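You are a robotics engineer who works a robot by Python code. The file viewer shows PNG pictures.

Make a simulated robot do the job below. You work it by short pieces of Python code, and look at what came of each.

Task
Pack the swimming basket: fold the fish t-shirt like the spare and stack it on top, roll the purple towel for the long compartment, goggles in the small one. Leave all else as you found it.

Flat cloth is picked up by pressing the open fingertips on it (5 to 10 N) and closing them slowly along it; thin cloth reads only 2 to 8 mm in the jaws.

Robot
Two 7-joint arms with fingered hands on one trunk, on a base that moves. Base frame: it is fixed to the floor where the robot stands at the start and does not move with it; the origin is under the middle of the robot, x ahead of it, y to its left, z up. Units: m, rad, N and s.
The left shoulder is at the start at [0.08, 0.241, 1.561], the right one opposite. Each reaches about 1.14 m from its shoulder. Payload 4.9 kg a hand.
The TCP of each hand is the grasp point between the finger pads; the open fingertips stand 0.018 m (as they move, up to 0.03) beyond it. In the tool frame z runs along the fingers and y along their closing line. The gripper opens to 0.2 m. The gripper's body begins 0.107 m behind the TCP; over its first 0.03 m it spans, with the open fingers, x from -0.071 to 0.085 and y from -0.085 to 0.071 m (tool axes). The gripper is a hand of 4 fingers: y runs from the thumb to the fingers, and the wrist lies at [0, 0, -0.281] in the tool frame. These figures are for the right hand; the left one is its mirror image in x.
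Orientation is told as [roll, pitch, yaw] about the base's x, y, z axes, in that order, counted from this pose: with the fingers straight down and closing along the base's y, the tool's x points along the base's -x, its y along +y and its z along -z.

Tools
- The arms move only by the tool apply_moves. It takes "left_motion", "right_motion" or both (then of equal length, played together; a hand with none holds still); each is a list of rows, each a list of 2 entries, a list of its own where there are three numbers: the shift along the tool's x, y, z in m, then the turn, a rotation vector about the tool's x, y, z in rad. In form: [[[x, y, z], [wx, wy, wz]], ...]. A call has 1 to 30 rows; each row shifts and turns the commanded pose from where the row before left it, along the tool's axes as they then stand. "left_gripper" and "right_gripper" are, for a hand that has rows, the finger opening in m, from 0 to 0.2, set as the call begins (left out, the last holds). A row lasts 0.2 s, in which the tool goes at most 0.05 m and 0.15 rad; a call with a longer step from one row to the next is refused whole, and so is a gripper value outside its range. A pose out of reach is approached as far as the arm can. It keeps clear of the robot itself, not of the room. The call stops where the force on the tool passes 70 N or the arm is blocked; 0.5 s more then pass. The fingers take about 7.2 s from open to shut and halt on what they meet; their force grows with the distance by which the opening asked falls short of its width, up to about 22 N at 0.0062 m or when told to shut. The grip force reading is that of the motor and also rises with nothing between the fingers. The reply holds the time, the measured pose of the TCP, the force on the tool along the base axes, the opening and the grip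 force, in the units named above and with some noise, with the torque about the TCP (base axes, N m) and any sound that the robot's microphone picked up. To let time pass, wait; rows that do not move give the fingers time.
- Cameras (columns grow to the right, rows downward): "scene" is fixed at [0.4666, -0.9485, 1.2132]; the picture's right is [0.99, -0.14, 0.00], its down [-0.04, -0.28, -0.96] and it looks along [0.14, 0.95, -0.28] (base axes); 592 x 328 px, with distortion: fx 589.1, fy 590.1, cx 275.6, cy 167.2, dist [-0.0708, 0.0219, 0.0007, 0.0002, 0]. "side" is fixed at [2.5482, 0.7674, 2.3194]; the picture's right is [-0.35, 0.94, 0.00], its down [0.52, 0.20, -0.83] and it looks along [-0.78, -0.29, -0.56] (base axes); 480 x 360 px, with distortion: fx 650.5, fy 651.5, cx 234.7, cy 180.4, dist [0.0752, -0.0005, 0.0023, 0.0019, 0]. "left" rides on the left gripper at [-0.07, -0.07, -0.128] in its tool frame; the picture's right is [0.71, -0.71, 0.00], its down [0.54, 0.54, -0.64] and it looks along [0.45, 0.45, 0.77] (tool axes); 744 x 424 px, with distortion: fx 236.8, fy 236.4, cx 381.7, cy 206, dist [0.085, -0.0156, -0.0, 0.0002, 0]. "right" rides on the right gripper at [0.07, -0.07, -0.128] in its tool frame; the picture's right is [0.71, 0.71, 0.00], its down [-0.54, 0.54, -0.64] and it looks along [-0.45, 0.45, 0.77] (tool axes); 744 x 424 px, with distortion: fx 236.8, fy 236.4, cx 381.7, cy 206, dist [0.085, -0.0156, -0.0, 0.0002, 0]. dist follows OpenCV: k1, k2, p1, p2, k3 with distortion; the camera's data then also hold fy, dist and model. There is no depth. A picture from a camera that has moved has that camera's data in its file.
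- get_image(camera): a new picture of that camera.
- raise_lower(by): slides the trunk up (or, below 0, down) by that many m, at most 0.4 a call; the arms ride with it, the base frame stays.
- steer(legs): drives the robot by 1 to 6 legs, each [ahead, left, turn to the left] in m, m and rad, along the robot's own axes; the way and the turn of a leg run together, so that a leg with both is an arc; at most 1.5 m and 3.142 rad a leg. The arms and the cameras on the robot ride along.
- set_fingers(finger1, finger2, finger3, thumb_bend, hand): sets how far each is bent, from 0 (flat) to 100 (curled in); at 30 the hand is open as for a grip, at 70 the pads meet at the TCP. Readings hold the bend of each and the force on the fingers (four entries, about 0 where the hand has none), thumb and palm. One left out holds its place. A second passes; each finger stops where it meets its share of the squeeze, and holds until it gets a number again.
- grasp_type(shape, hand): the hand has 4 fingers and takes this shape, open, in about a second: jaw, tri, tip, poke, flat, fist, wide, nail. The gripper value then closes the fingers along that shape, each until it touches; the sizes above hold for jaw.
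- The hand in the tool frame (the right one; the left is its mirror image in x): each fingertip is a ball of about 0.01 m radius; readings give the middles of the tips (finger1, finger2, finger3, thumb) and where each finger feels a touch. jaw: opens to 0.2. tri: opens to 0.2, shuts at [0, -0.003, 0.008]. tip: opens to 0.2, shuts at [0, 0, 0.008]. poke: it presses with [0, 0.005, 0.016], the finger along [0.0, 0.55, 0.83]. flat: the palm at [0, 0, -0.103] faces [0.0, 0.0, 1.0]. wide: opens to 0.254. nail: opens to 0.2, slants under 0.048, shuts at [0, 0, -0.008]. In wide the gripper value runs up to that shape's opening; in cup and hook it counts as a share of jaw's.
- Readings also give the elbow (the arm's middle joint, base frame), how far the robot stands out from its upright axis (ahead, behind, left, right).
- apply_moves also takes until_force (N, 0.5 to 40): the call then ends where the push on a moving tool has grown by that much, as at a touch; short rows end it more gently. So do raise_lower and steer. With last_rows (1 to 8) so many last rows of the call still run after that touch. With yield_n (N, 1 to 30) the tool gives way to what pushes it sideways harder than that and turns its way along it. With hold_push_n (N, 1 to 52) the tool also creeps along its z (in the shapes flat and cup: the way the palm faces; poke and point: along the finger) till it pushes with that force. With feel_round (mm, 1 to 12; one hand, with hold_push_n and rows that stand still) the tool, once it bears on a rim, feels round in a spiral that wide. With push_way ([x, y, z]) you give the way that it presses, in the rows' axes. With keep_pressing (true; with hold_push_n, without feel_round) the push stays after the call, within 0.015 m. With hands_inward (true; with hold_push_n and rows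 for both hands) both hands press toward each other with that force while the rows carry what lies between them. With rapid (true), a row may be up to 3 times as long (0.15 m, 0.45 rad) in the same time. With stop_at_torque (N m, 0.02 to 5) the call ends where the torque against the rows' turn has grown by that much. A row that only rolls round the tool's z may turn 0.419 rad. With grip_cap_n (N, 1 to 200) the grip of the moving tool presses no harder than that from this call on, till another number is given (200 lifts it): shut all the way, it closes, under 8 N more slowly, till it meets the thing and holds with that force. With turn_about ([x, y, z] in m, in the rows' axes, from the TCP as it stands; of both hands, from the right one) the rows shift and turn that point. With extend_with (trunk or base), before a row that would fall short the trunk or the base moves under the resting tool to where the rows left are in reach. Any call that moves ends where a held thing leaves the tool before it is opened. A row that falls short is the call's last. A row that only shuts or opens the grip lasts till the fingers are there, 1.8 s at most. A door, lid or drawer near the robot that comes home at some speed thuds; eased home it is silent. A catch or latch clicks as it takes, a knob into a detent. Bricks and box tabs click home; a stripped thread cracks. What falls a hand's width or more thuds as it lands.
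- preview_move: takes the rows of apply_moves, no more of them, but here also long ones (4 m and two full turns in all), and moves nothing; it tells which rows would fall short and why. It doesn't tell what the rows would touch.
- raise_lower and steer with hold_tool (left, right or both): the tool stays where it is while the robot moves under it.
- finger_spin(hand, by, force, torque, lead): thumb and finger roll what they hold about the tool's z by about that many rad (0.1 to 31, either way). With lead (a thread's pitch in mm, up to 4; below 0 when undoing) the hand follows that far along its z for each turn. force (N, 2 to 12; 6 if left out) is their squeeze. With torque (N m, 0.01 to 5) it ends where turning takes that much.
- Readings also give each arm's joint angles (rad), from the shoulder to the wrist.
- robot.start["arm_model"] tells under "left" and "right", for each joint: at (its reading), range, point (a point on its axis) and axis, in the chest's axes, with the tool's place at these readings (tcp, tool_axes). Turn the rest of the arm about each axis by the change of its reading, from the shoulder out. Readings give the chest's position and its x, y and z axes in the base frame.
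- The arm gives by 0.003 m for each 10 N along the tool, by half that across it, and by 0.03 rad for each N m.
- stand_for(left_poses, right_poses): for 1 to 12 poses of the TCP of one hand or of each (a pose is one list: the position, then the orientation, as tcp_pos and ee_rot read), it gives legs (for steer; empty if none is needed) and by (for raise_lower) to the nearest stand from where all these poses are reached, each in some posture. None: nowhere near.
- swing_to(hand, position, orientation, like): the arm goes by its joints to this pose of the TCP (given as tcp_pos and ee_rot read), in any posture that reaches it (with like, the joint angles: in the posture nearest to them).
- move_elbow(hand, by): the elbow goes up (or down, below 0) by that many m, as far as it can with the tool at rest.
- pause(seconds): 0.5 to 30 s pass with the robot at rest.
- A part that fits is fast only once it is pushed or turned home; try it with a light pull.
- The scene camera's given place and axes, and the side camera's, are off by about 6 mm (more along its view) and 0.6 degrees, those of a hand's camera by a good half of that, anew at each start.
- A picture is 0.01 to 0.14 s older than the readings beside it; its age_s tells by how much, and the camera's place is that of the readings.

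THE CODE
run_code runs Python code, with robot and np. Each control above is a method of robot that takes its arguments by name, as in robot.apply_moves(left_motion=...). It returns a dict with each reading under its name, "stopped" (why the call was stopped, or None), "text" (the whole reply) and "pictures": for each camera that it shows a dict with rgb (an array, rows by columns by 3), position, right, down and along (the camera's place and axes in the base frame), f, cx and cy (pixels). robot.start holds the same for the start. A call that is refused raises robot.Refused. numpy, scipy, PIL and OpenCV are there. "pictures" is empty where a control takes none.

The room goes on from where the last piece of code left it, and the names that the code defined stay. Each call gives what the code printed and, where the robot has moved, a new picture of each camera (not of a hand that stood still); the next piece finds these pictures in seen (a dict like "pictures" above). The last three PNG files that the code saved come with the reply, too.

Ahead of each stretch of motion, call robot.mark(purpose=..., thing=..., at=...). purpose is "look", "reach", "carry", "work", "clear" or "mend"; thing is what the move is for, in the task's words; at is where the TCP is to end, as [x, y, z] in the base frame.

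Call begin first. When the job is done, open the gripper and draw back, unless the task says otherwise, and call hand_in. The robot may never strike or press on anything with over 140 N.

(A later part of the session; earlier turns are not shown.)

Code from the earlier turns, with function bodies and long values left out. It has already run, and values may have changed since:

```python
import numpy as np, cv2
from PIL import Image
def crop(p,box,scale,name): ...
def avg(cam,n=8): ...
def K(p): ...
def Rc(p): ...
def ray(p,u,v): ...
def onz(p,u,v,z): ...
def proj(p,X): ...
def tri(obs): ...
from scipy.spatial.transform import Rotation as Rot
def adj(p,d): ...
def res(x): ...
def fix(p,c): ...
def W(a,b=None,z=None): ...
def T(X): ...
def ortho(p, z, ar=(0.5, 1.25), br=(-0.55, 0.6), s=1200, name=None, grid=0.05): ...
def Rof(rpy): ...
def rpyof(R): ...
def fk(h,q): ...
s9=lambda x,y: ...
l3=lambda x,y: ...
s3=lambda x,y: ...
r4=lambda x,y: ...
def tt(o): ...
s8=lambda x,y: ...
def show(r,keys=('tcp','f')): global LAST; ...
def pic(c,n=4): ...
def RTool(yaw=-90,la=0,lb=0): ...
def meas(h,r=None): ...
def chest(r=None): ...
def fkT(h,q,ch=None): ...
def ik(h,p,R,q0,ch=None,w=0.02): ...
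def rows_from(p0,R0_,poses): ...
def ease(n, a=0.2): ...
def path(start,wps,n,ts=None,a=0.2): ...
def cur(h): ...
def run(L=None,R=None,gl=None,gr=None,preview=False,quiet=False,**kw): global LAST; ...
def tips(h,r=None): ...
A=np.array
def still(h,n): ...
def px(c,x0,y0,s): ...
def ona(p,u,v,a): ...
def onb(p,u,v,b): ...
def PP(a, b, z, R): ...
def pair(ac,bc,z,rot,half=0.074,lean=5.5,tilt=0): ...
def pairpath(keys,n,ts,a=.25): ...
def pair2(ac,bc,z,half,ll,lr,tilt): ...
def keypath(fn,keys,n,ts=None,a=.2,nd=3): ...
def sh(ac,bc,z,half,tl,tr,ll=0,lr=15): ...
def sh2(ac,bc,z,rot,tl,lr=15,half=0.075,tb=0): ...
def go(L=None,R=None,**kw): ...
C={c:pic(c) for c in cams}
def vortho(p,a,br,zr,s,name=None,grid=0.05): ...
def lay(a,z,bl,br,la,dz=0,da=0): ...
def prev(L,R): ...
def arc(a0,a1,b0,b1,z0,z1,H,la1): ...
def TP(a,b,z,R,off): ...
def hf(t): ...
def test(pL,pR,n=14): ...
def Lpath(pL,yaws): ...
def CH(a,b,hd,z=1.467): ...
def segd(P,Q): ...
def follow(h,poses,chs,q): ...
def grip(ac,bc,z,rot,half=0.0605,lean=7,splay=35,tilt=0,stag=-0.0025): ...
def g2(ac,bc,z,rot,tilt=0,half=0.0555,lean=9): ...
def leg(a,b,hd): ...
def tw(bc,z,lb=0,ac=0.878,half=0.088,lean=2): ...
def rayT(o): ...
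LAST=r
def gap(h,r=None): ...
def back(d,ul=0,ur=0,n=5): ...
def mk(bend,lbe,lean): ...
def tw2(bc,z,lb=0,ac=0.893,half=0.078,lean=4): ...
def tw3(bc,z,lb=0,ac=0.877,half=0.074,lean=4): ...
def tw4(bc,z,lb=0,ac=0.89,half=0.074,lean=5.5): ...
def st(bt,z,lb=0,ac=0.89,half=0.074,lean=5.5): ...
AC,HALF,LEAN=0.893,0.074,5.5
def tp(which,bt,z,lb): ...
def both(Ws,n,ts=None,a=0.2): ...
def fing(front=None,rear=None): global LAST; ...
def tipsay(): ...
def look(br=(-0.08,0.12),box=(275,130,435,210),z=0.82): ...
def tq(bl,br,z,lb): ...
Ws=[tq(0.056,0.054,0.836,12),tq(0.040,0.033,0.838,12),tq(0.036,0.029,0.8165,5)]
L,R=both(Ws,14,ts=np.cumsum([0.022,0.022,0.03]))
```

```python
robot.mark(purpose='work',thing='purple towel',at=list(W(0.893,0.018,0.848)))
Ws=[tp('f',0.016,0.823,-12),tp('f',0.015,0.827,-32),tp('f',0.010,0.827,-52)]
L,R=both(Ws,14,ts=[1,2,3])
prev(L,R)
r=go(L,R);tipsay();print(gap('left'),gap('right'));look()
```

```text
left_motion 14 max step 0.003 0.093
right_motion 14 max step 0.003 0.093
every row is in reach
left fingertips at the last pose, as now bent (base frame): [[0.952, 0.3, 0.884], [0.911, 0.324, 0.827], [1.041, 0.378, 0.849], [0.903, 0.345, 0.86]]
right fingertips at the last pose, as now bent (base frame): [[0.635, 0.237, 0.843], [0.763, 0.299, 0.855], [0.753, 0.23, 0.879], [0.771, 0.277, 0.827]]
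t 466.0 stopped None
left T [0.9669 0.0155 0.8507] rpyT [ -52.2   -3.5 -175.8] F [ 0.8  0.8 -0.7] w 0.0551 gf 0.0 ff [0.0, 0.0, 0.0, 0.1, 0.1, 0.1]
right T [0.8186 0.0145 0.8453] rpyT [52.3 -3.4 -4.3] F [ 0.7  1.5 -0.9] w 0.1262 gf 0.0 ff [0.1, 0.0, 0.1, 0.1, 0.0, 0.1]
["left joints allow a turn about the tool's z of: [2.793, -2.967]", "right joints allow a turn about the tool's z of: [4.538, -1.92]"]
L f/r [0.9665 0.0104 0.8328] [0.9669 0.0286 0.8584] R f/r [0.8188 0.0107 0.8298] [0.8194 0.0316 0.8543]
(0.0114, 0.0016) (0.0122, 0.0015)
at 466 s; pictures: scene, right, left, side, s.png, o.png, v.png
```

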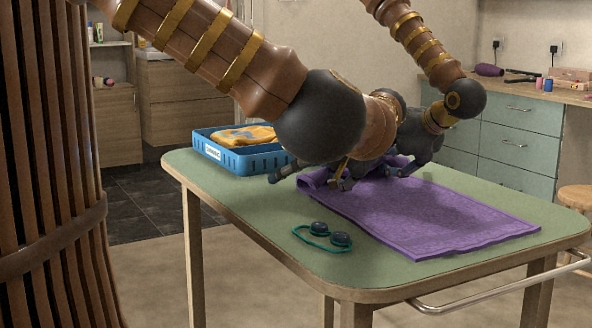

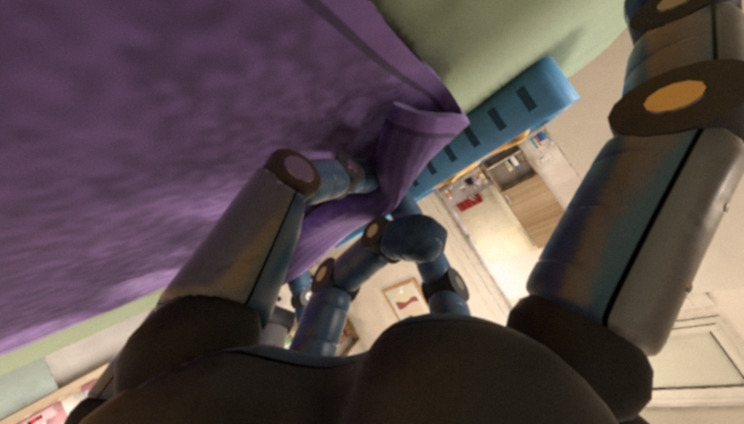

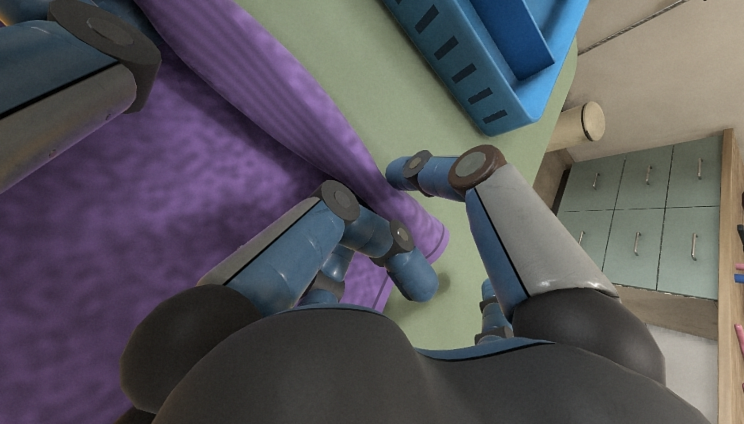

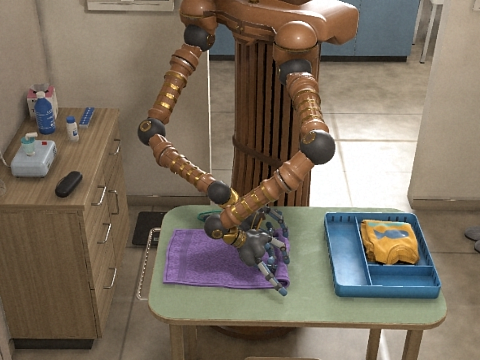

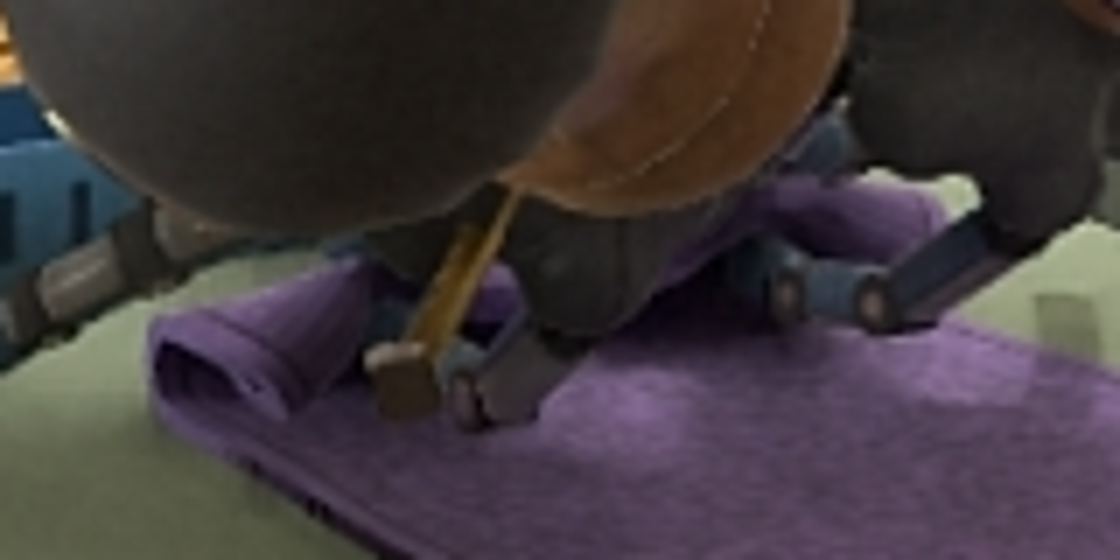

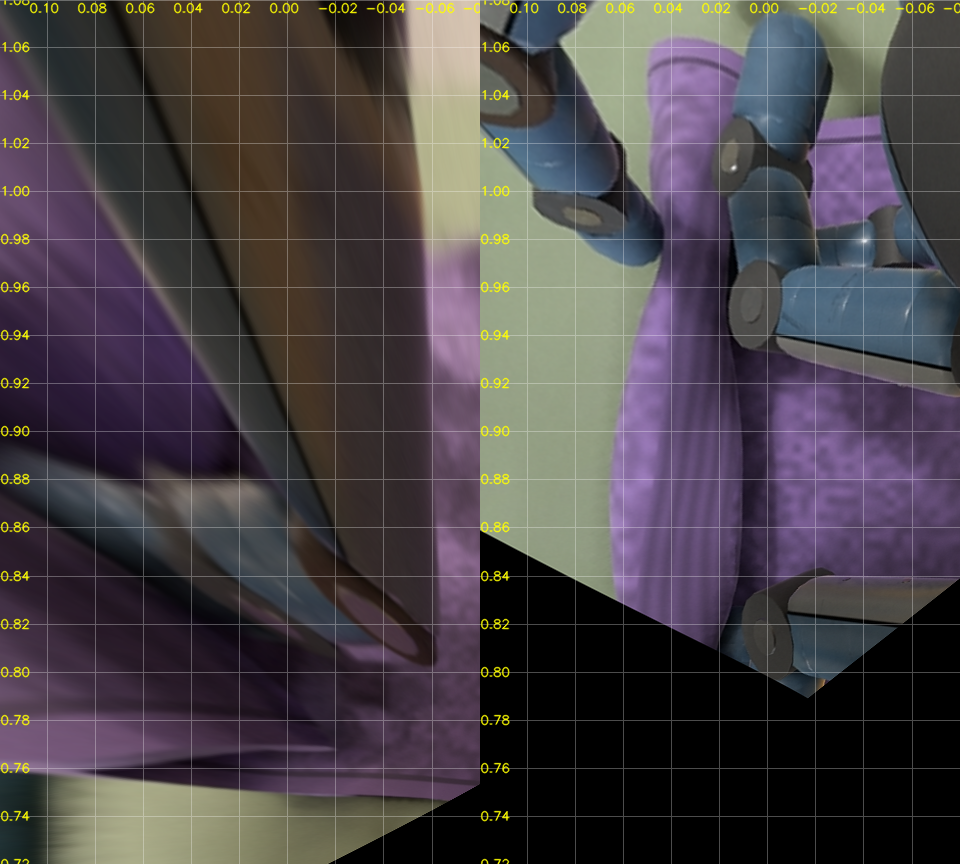

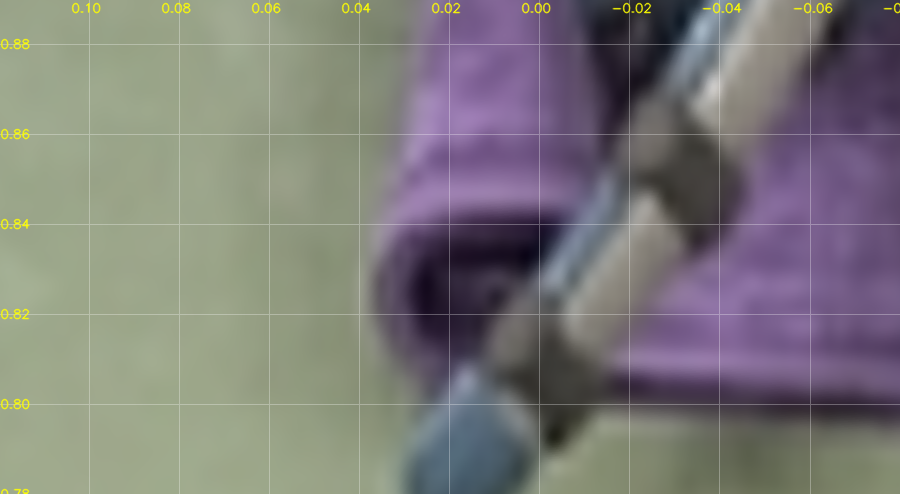

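```python
fing(61,None);tipsay();look()
```

```text
t 468.0 [100.0, 61.0, 0.0, 68.0] [6.0, 67.0, 100.0, 62.0] (0.0262, 0.009) (0.0268, -0.0058)
L f/r [0.9659 0.002  0.8201] [0.9669 0.0283 0.8582] R f/r [0.8188 0.0019 0.8182] [0.8191 0.0317 0.8542]
at 468 s; pictures: scene, side, s.png, o.png, v.png
```

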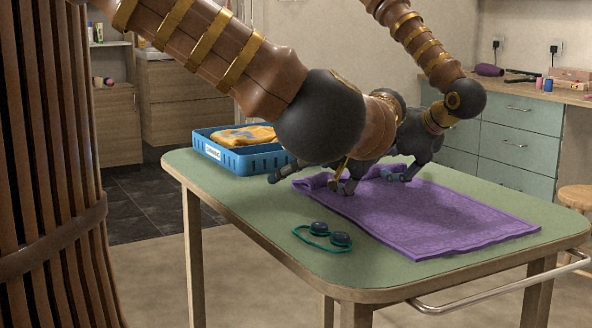

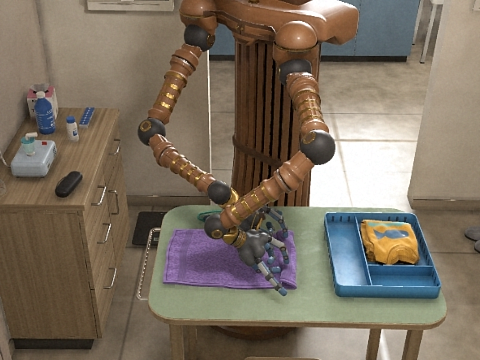

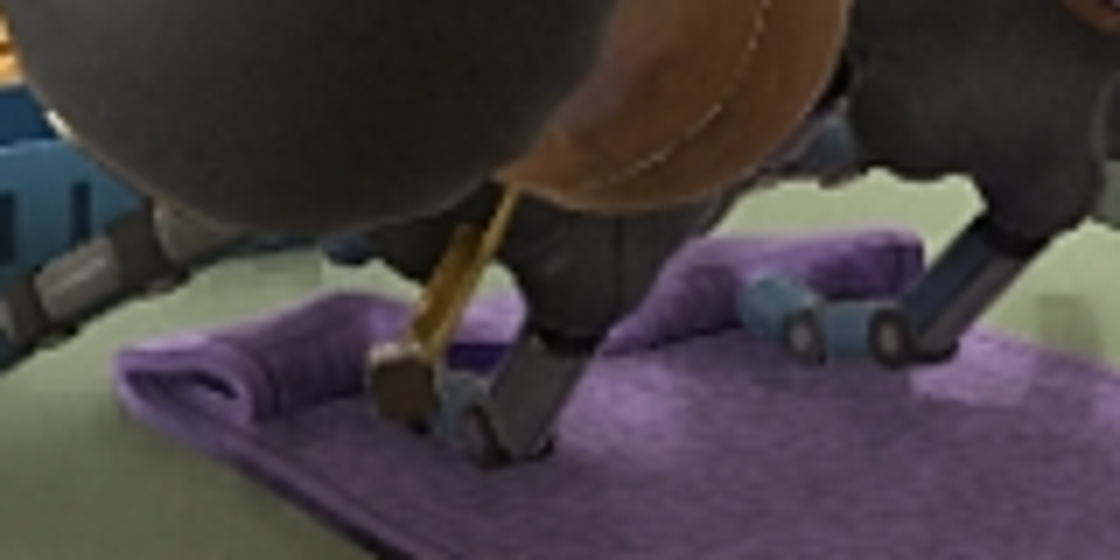

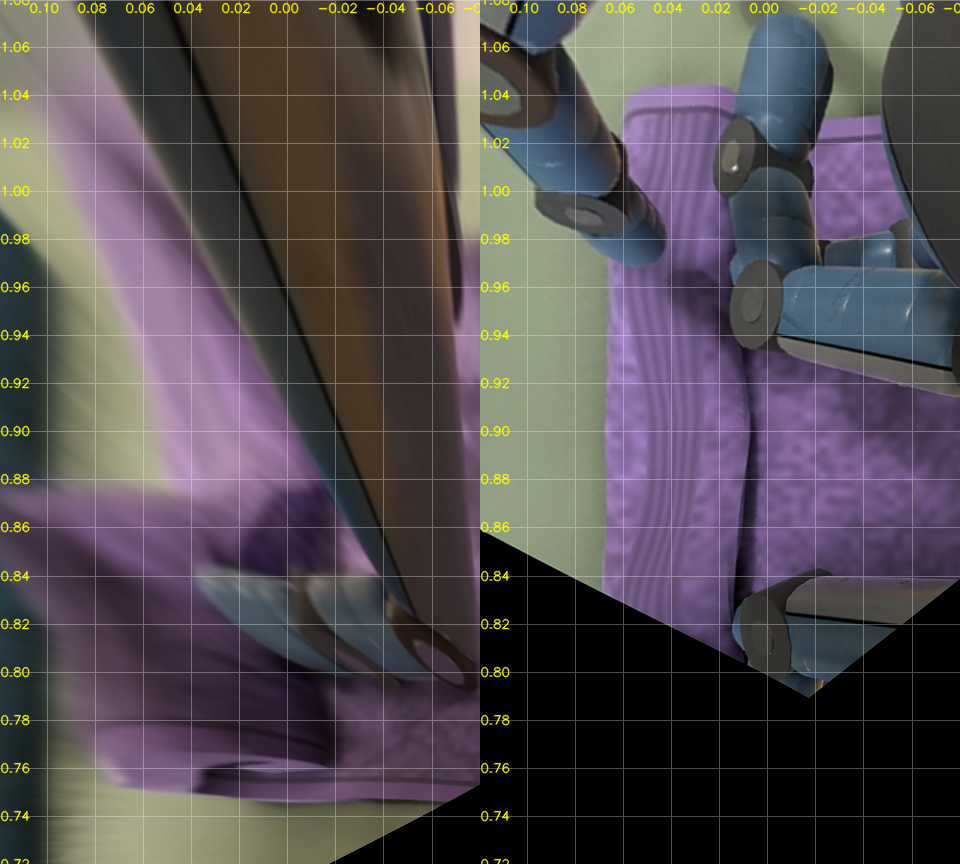

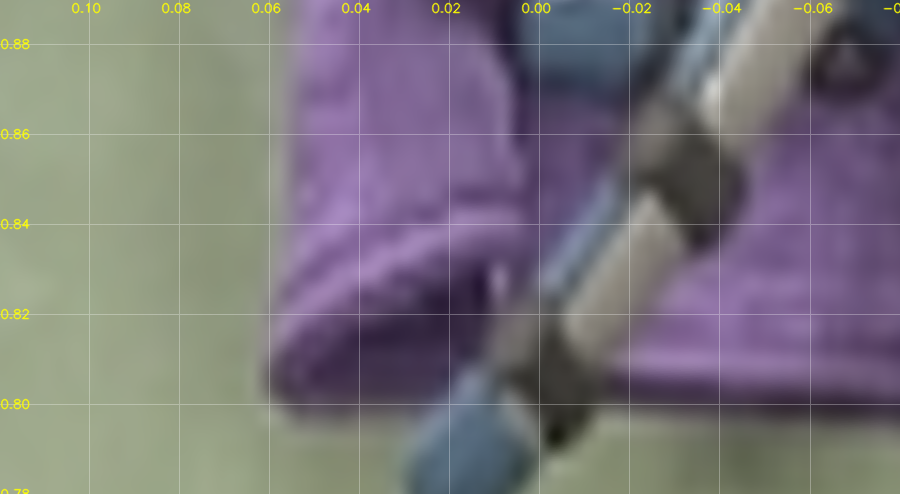

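```python
robot.mark(purpose='reach',thing='purple towel',at=list(W(0.893,0.05,0.86)))
fing(61,62)
Ws=[tq(-0.002,-0.002,0.852,-42),tq(0.02,0.02,0.868,-18),tq(0.05,0.05,0.85,6)]
L,R=both(Ws,14,ts=[0.6,1.6,2.8])
r=go(L,R);tipsay();look()
```

```text
t 469.9 [100.0, 61.0, 0.0, 63.0] [6.0, 62.0, 100.0, 62.0] (0.0379, 0.0031) (0.0367, 0.0009)
t 473.2 stopped None
left T [0.9678 0.0504 0.858 ] rpyT [  6.   -5.4 179.4] F [-0.4 -0.9  0.8] w 0.0581 gf 0.1 ff [0.1, 0.0, 0.1, 0.0, 0.0, 0.0]
right T [0.8184 0.0509 0.8573] rpyT [-5.9 -5.2  0.8] F [-0.8 -0.5  1. ] w 0.1296 gf 0.1 ff [0.1, 0.0, 0.0, 0.0, 0.0, 0.1]
["left joints allow a turn about the tool's z of: [2.269, -3.665]", "right joints allow a turn about the tool's z of: [3.491, -2.618]"]
L f/r [0.9669 0.0176 0.8531] [0.9673 0.0754 0.8496] R f/r [0.8196 0.0183 0.8528] [0.8188 0.0799 0.8467]
at 473 s; pictures: scene, right, left, side, s.png, o.png, v.png
```

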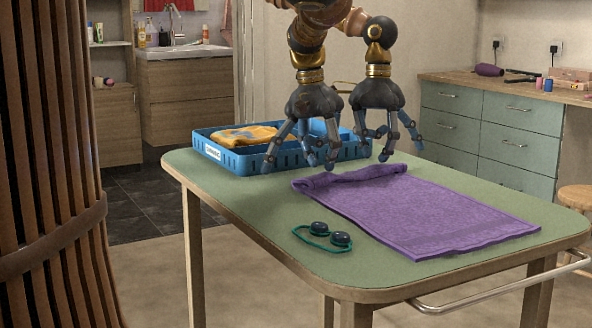

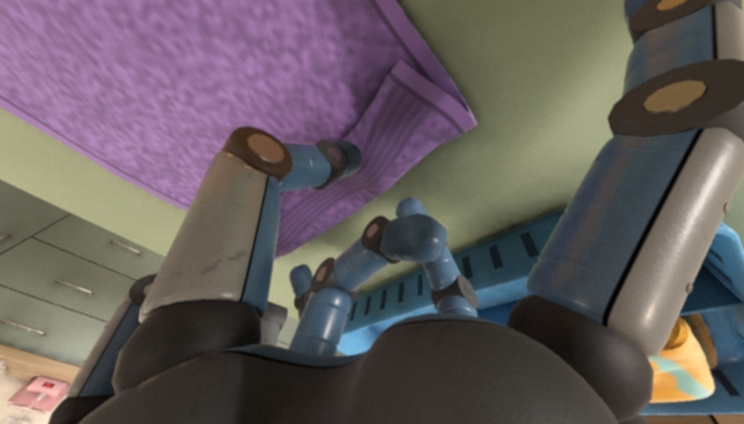

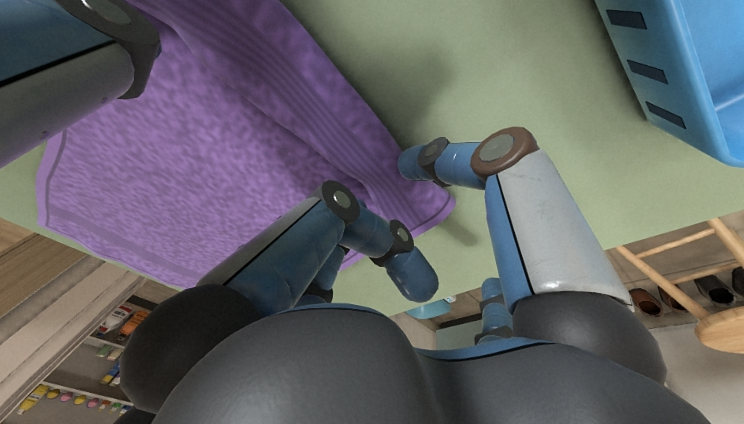

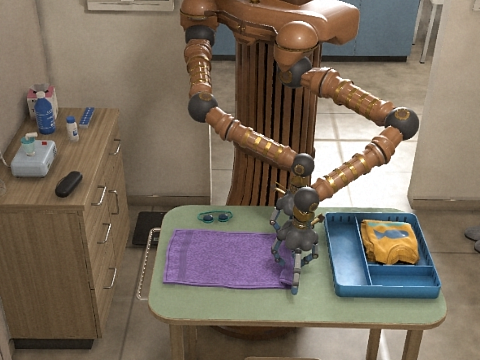

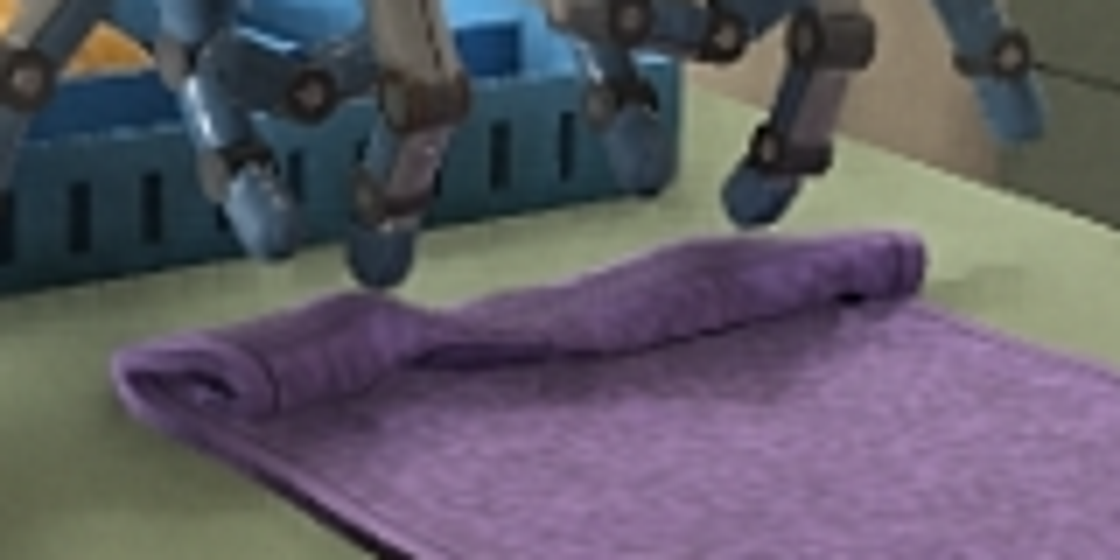

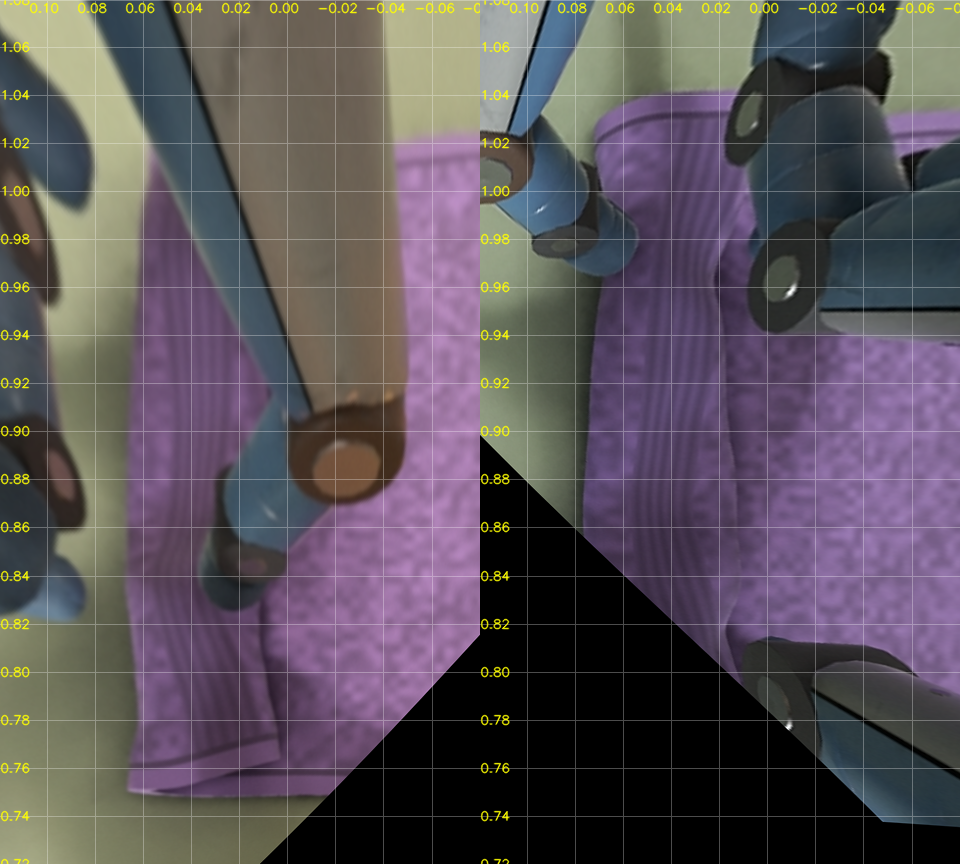

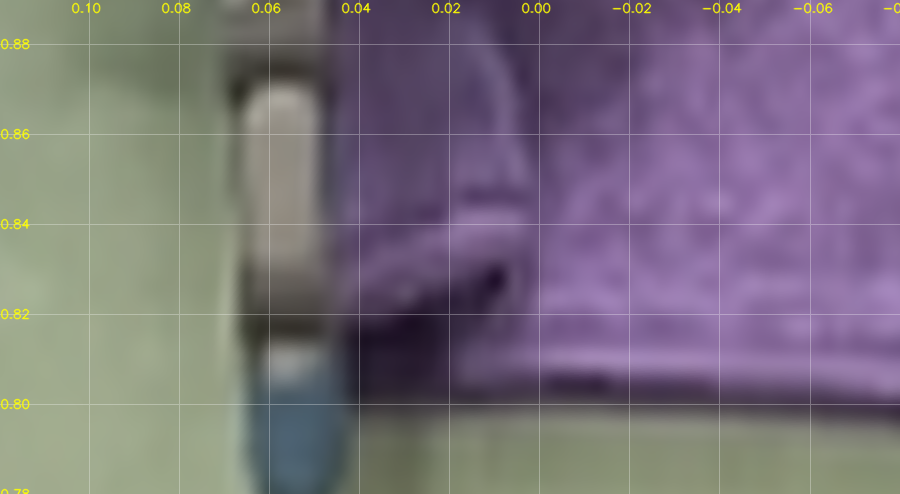

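```python
L,R=both([tq(0.060,0.060,0.838,7),tq(0.060,0.060,0.8165,7)],8)
r=go(L,R);tipsay()
robot.mark(purpose='work',thing='purple towel',at=list(W(0.893,0.06,0.824)))
fing(72,72);tipsay()
print(T(LAST['left_ft_force']),T(LAST['right_ft_force']))
for c in ['scene','right','left']: C[c]=pic(c,6)
crop(C['right'],(290,90,490,290),5,'r.png')
crop(C['left'],(290,100,490,300),5,'l.png')
crop(C['scene'],(275,130,435,210),7,'s.png')
```

```text
t 475.2 stopped None
left T [0.9679 0.061  0.8251] rpyT [  7.2  -5.7 179.3] F [ 1.6 -2.   1.3] w 0.0581 gf 0.1 ff [0.0, 0.1, 0.0, 0.0, 0.0, 0.0]
right T [0.8187 0.0612 0.824 ] rpyT [-7.3 -5.4  0.9] F [-0.7  0.2  3.2] w 0.1292 gf 0.1 ff [0.0, 0.2, 0.0, 0.0, 0.0, 0.0]
["left joints allow a turn about the tool's z of: [2.269, -3.665]", "right joints allow a turn about the tool's z of: [3.491, -2.618]"]
L f/r [0.967  0.0281 0.8209] [0.9673 0.0859 0.8161] R f/r [0.8199 0.0285 0.8203] [0.8192 0.0899 0.8127]
t 477.7 [100.0, 67.0, 0.0, 70.0] [6.0, 67.0, 100.0, 70.0] (0.0017, 0.0047) (0.0033, 0.0043)
L f/r [0.9661 0.0436 0.8195] [0.9676 0.0655 0.8197] R f/r [0.819 0.053 0.819] [0.8198 0.0758 0.8136]
[ 2.8473 -3.0956  3.7   ] [-1.2648  0.0125  4.9   ]
at 478 s; pictures: scene, right, left, side, r.png, l.png, s.png
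```

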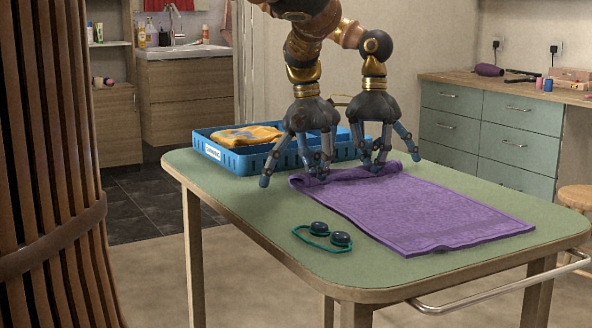

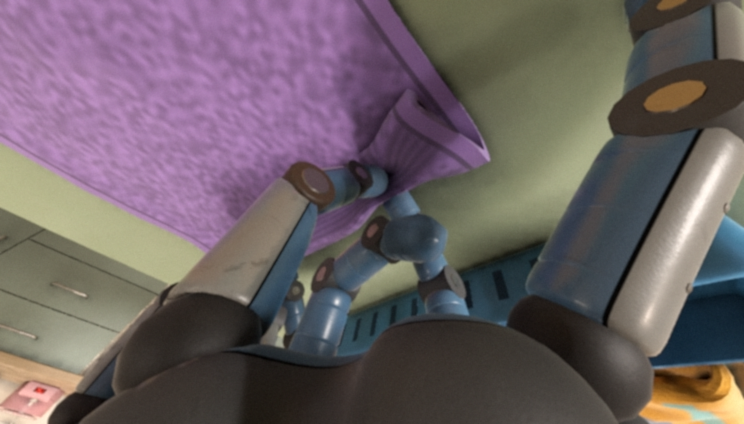

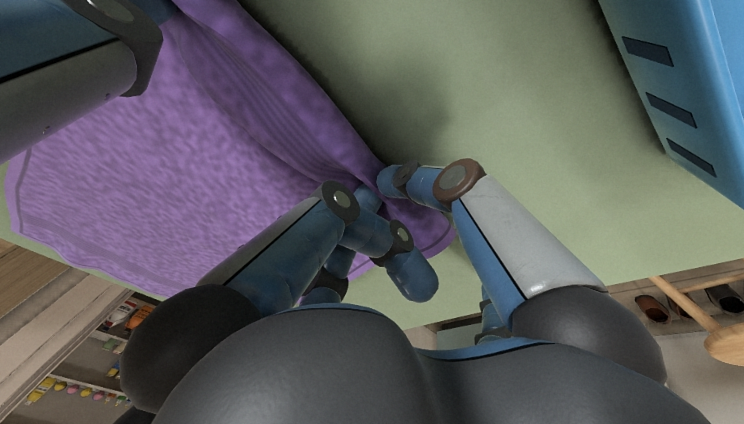

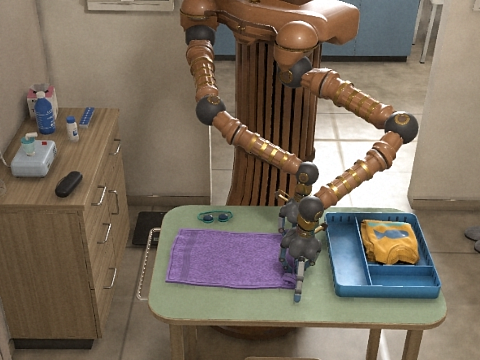

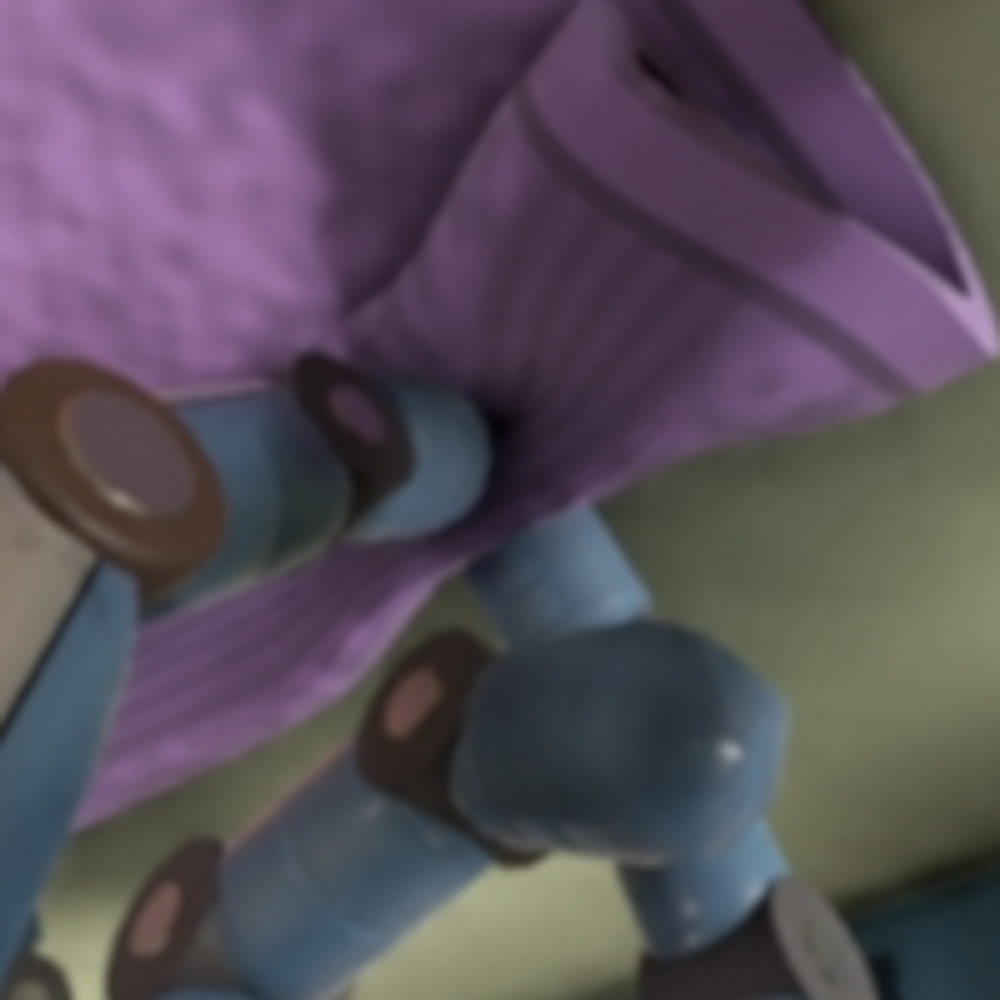

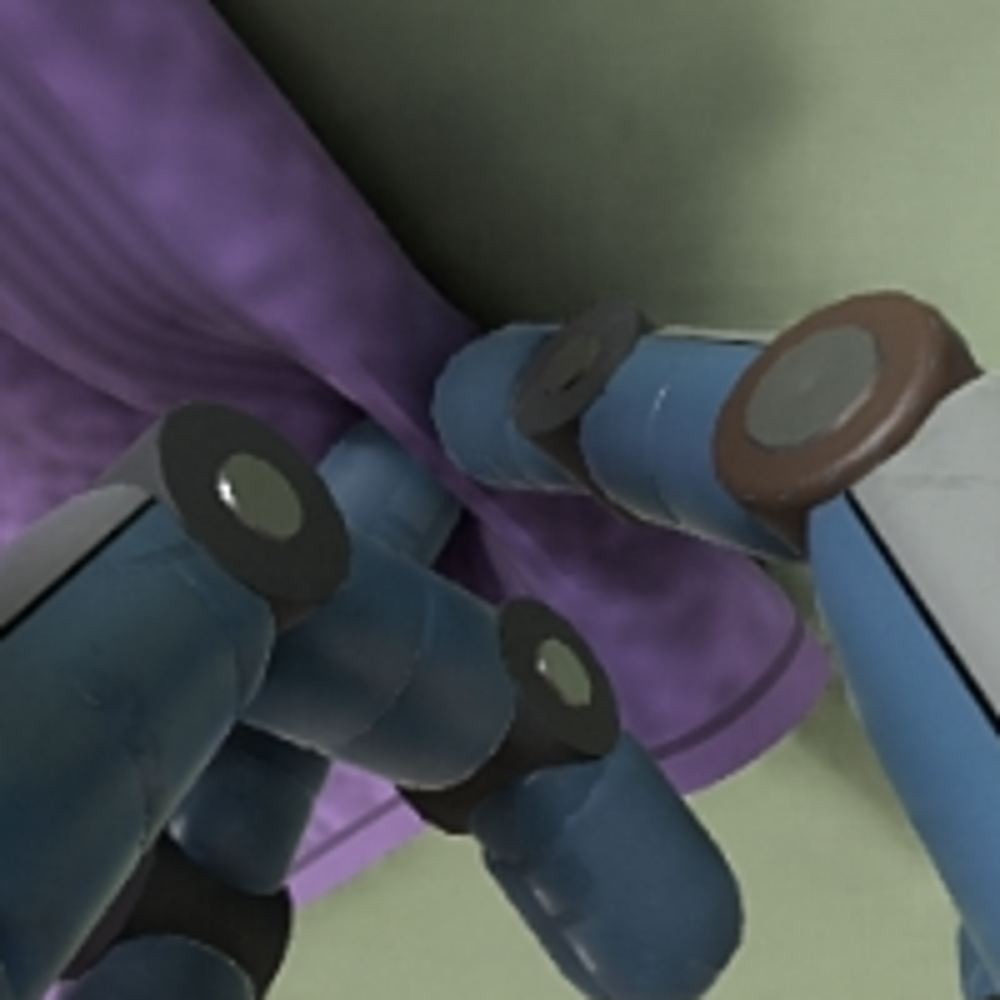

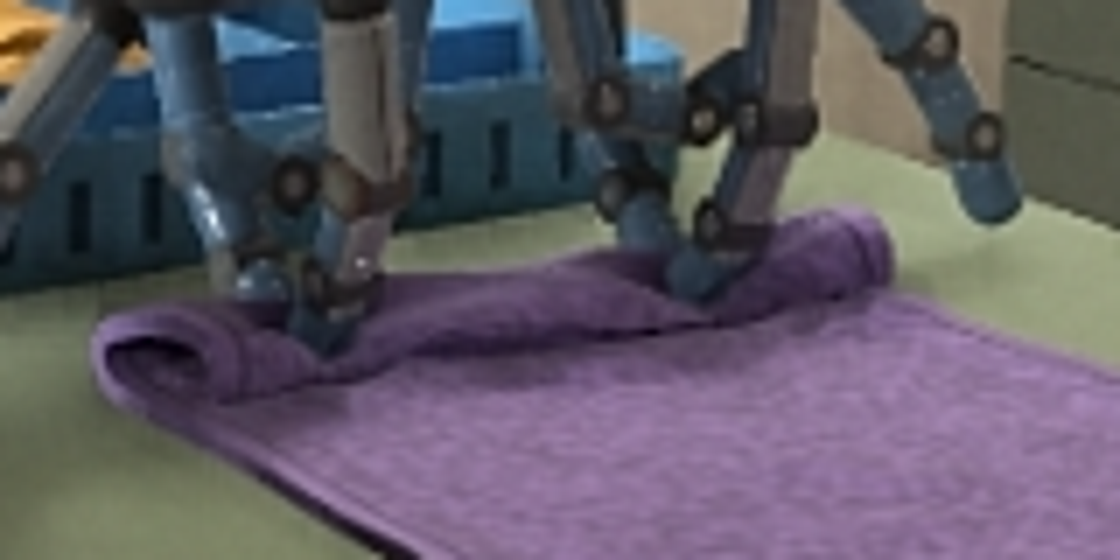

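```python
def tg(b,z,lb):
    """pose of both hands from the point between their two working fingertips"""
    X=Rot.from_euler('x',-lb,degrees=True).as_matrix()
    m=lambda h:(A(LAST[h+'_fingertips'][1])+A(LAST[h+'_fingertips'][3]))/2*A([0,1,1])
    return TP(AC+HALF,b,z,X@RTool(180,LEAN),m('left')),TP(AC-HALF,b,z,X@RTool(0,-LEAN),m('right'))
robot.mark(purpose='work',thing='purple towel',at=list(W(0.893,-0.006,0.842)))
Ws=[tg(0.053,0.842,-4),tg(0.026,0.85,-17),tg(-0.002,0.835,-27)]
L,R=both(Ws,15,ts=[1,2,3.1])
r=go(L,R);tipsay();print(gap('left'),gap('right'));look()
```

```text
t 481.4 stopped None
left T [ 0.9682 -0.0019  0.8445] rpyT [ -27.    -4.8 -177.4] F [-0.9  0.3 -0.6] w 0.0547 gf 0.1 ff [0.1, 0.0, 0.0, 0.0, 0.0, 0.1]
right T [ 0.8187 -0.0093  0.8392] rpyT [27.1 -4.8 -2.4] F [-0.4 -0.1 -0.2] w 0.1258 gf 0.1 ff [0.1, 0.0, 0.0, 0.0, 0.0, 0.0]
["left joints allow a turn about the tool's z of: [2.793, -3.316]", "right joints allow a turn about the tool's z of: [3.665, -2.269]"]
L f/r [ 0.9667 -0.0097  0.8313] [0.9675 0.0083 0.8411] R f/r [ 0.8187 -0.0128  0.83  ] [0.8191 0.0082 0.8365]
(0.0005, 0.0027) (0.0017, 0.0035)
at 481 s; pictures: scene, right, left, side, s.png, o.png, v.png
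```

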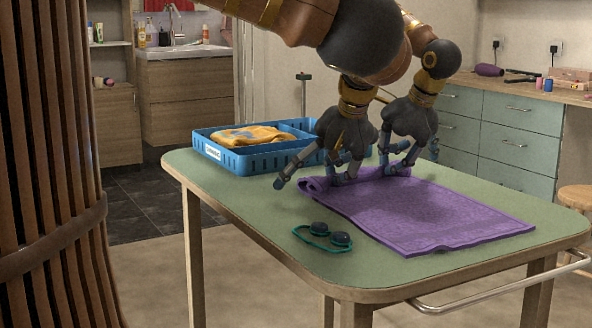

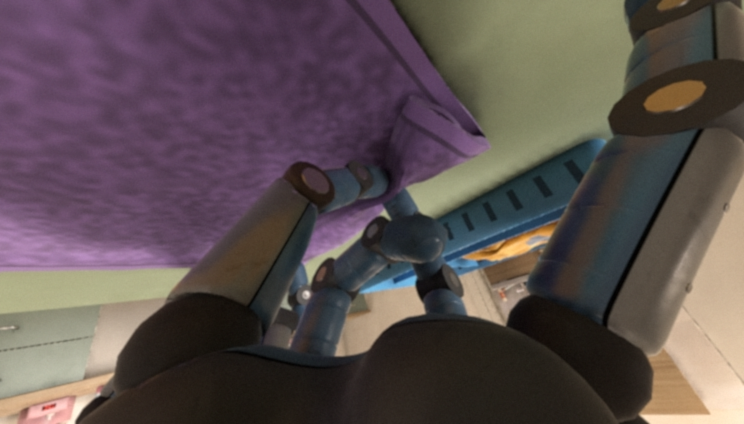

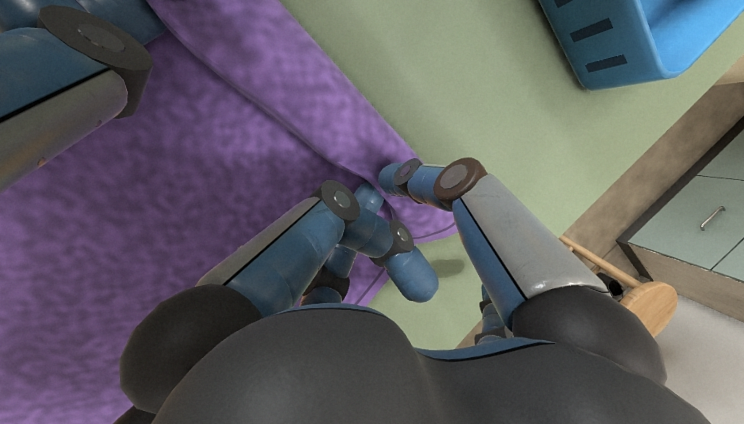

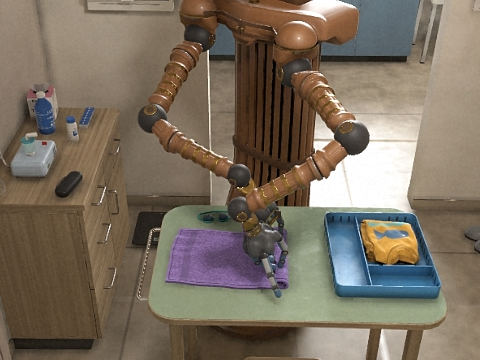

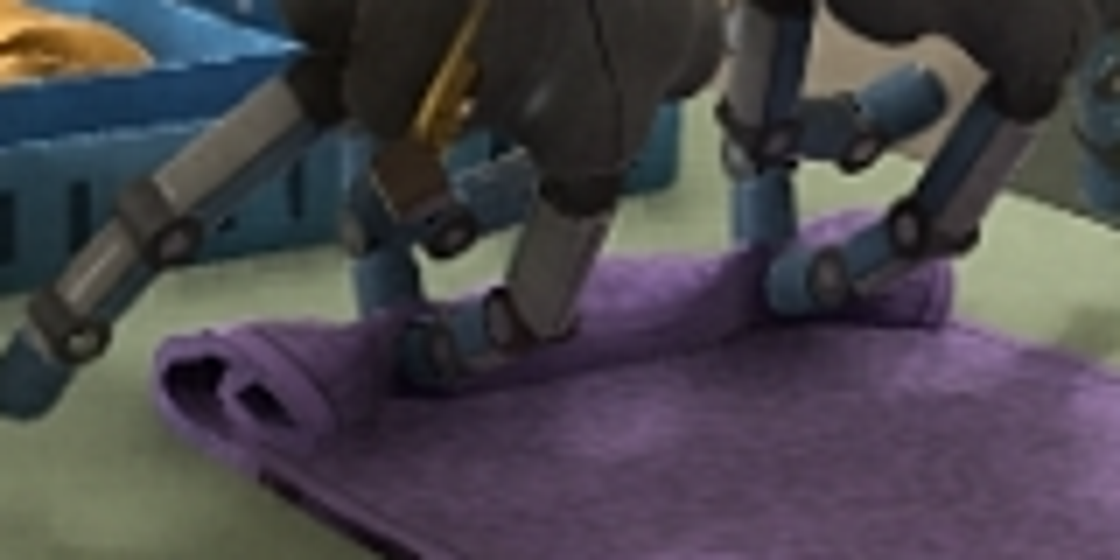

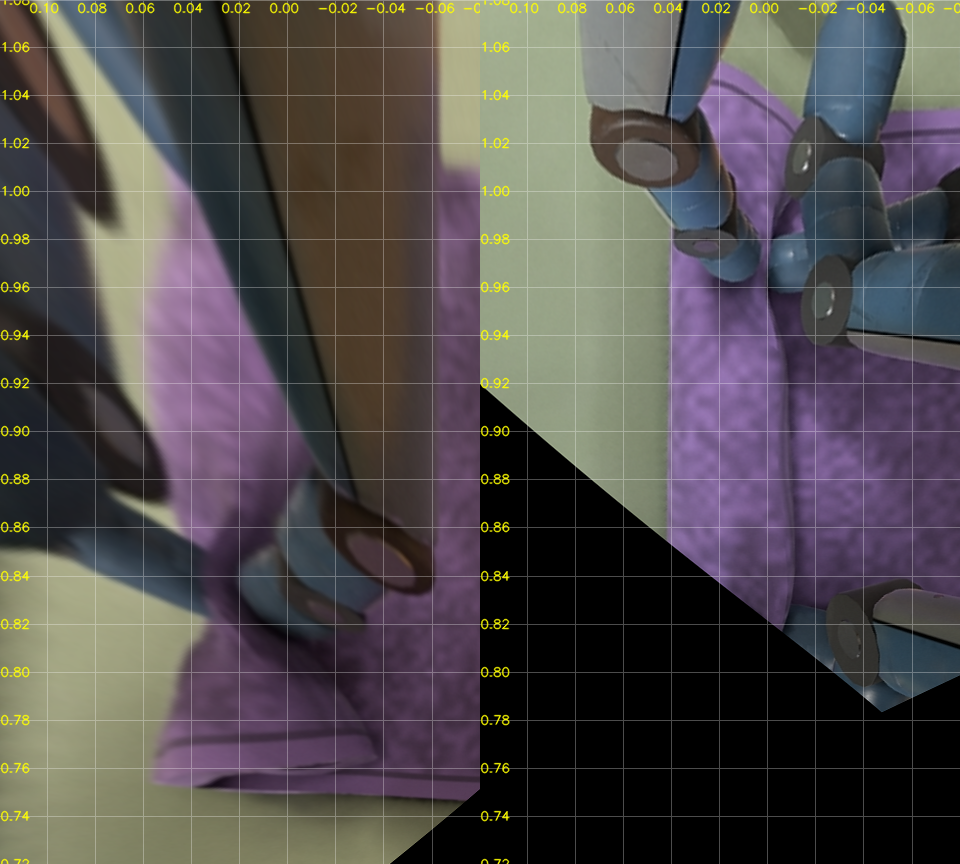

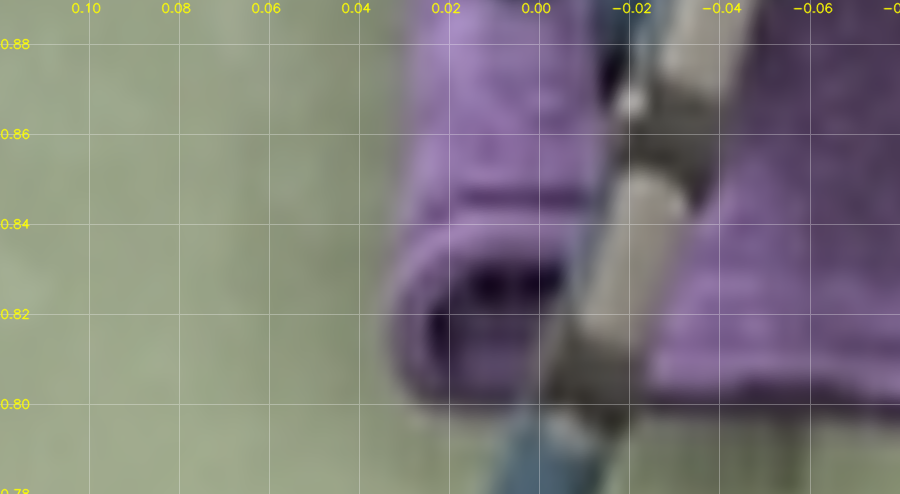

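```python
fing(59,70);tipsay()
Ws=[tp('r',-0.006,0.834,-18),tp('r',-0.02,0.832,-12)]
L,R=both(Ws,8)
r=go(L,R);tipsay();look((-0.12,0.08),(285,135,445,215))
```

```text
t 484.0 [100.0, 59.0, 0.0, 70.0] [6.0, 70.0, 100.0, 59.0] (0.0242, 0.0157) (0.0273, -0.014)
L f/r [ 0.9677 -0.0316  0.8202] [0.9673 0.0069 0.8421] R f/r [ 0.8192 -0.0397  0.8161] [0.8193 0.0028 0.8369]
t 485.2 stopped stopped in row 4 (right hand): the held thing left the tool; the commanded pose is now the measured one
left T [ 0.9685 -0.0108  0.8391] rpyT [ -20.5   -5.  -178. ] F [-0.7  0.4 -0.5] w 0.0536 gf 0.0 ff [0.0, 0.1, 0.0, 0.0, 0.1, 0.1]
right T [ 0.819  -0.0145  0.8379] rpyT [20.7 -5.2 -1.8] F [-1.1  1.3  0.8] w 0.1303 gf 0.1 ff [0.1, 0.0, 0.1, 0.0, 0.1, 0.0]
["left joints allow a turn about the tool's z of: [2.793, -3.316]", "right joints allow a turn about the tool's z of: [3.665, -2.443]", 'stopped in row 4 (right hand): the held thing left the tool; the commanded pose is now the measured one']
t 486.4 stopped None
left T [ 0.9678 -0.0273  0.8365] rpyT [ -12.1   -5.4 -178.9] F [-0.3  0.5  0.5] w 0.0536 gf 0.1 ff [0.0, 0.0, 0.1, 0.1, 0.0, 0.0]
right T [ 0.8185 -0.0316  0.8376] rpyT [12.  -5.3 -1. ] F [-0.5  1.6 -0.7] w 0.1303 gf 0.0 ff [0.1, 0.0, 0.1, 0.1, 0.0, 0.1]
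["left joints allow a turn about the tool's z of: [2.618, -3.491]", "right joints allow a turn about the tool's z of: [3.84, -2.443]"]
L f/r [ 0.9671 -0.0626  0.8207] [ 0.9669 -0.0198  0.832 ] R f/r [ 0.819  -0.0669  0.823 ] [ 0.819  -0.0205  0.832 ]
at 486 s; pictures: scene, right, left, side, s.png, o.png, v.png
```

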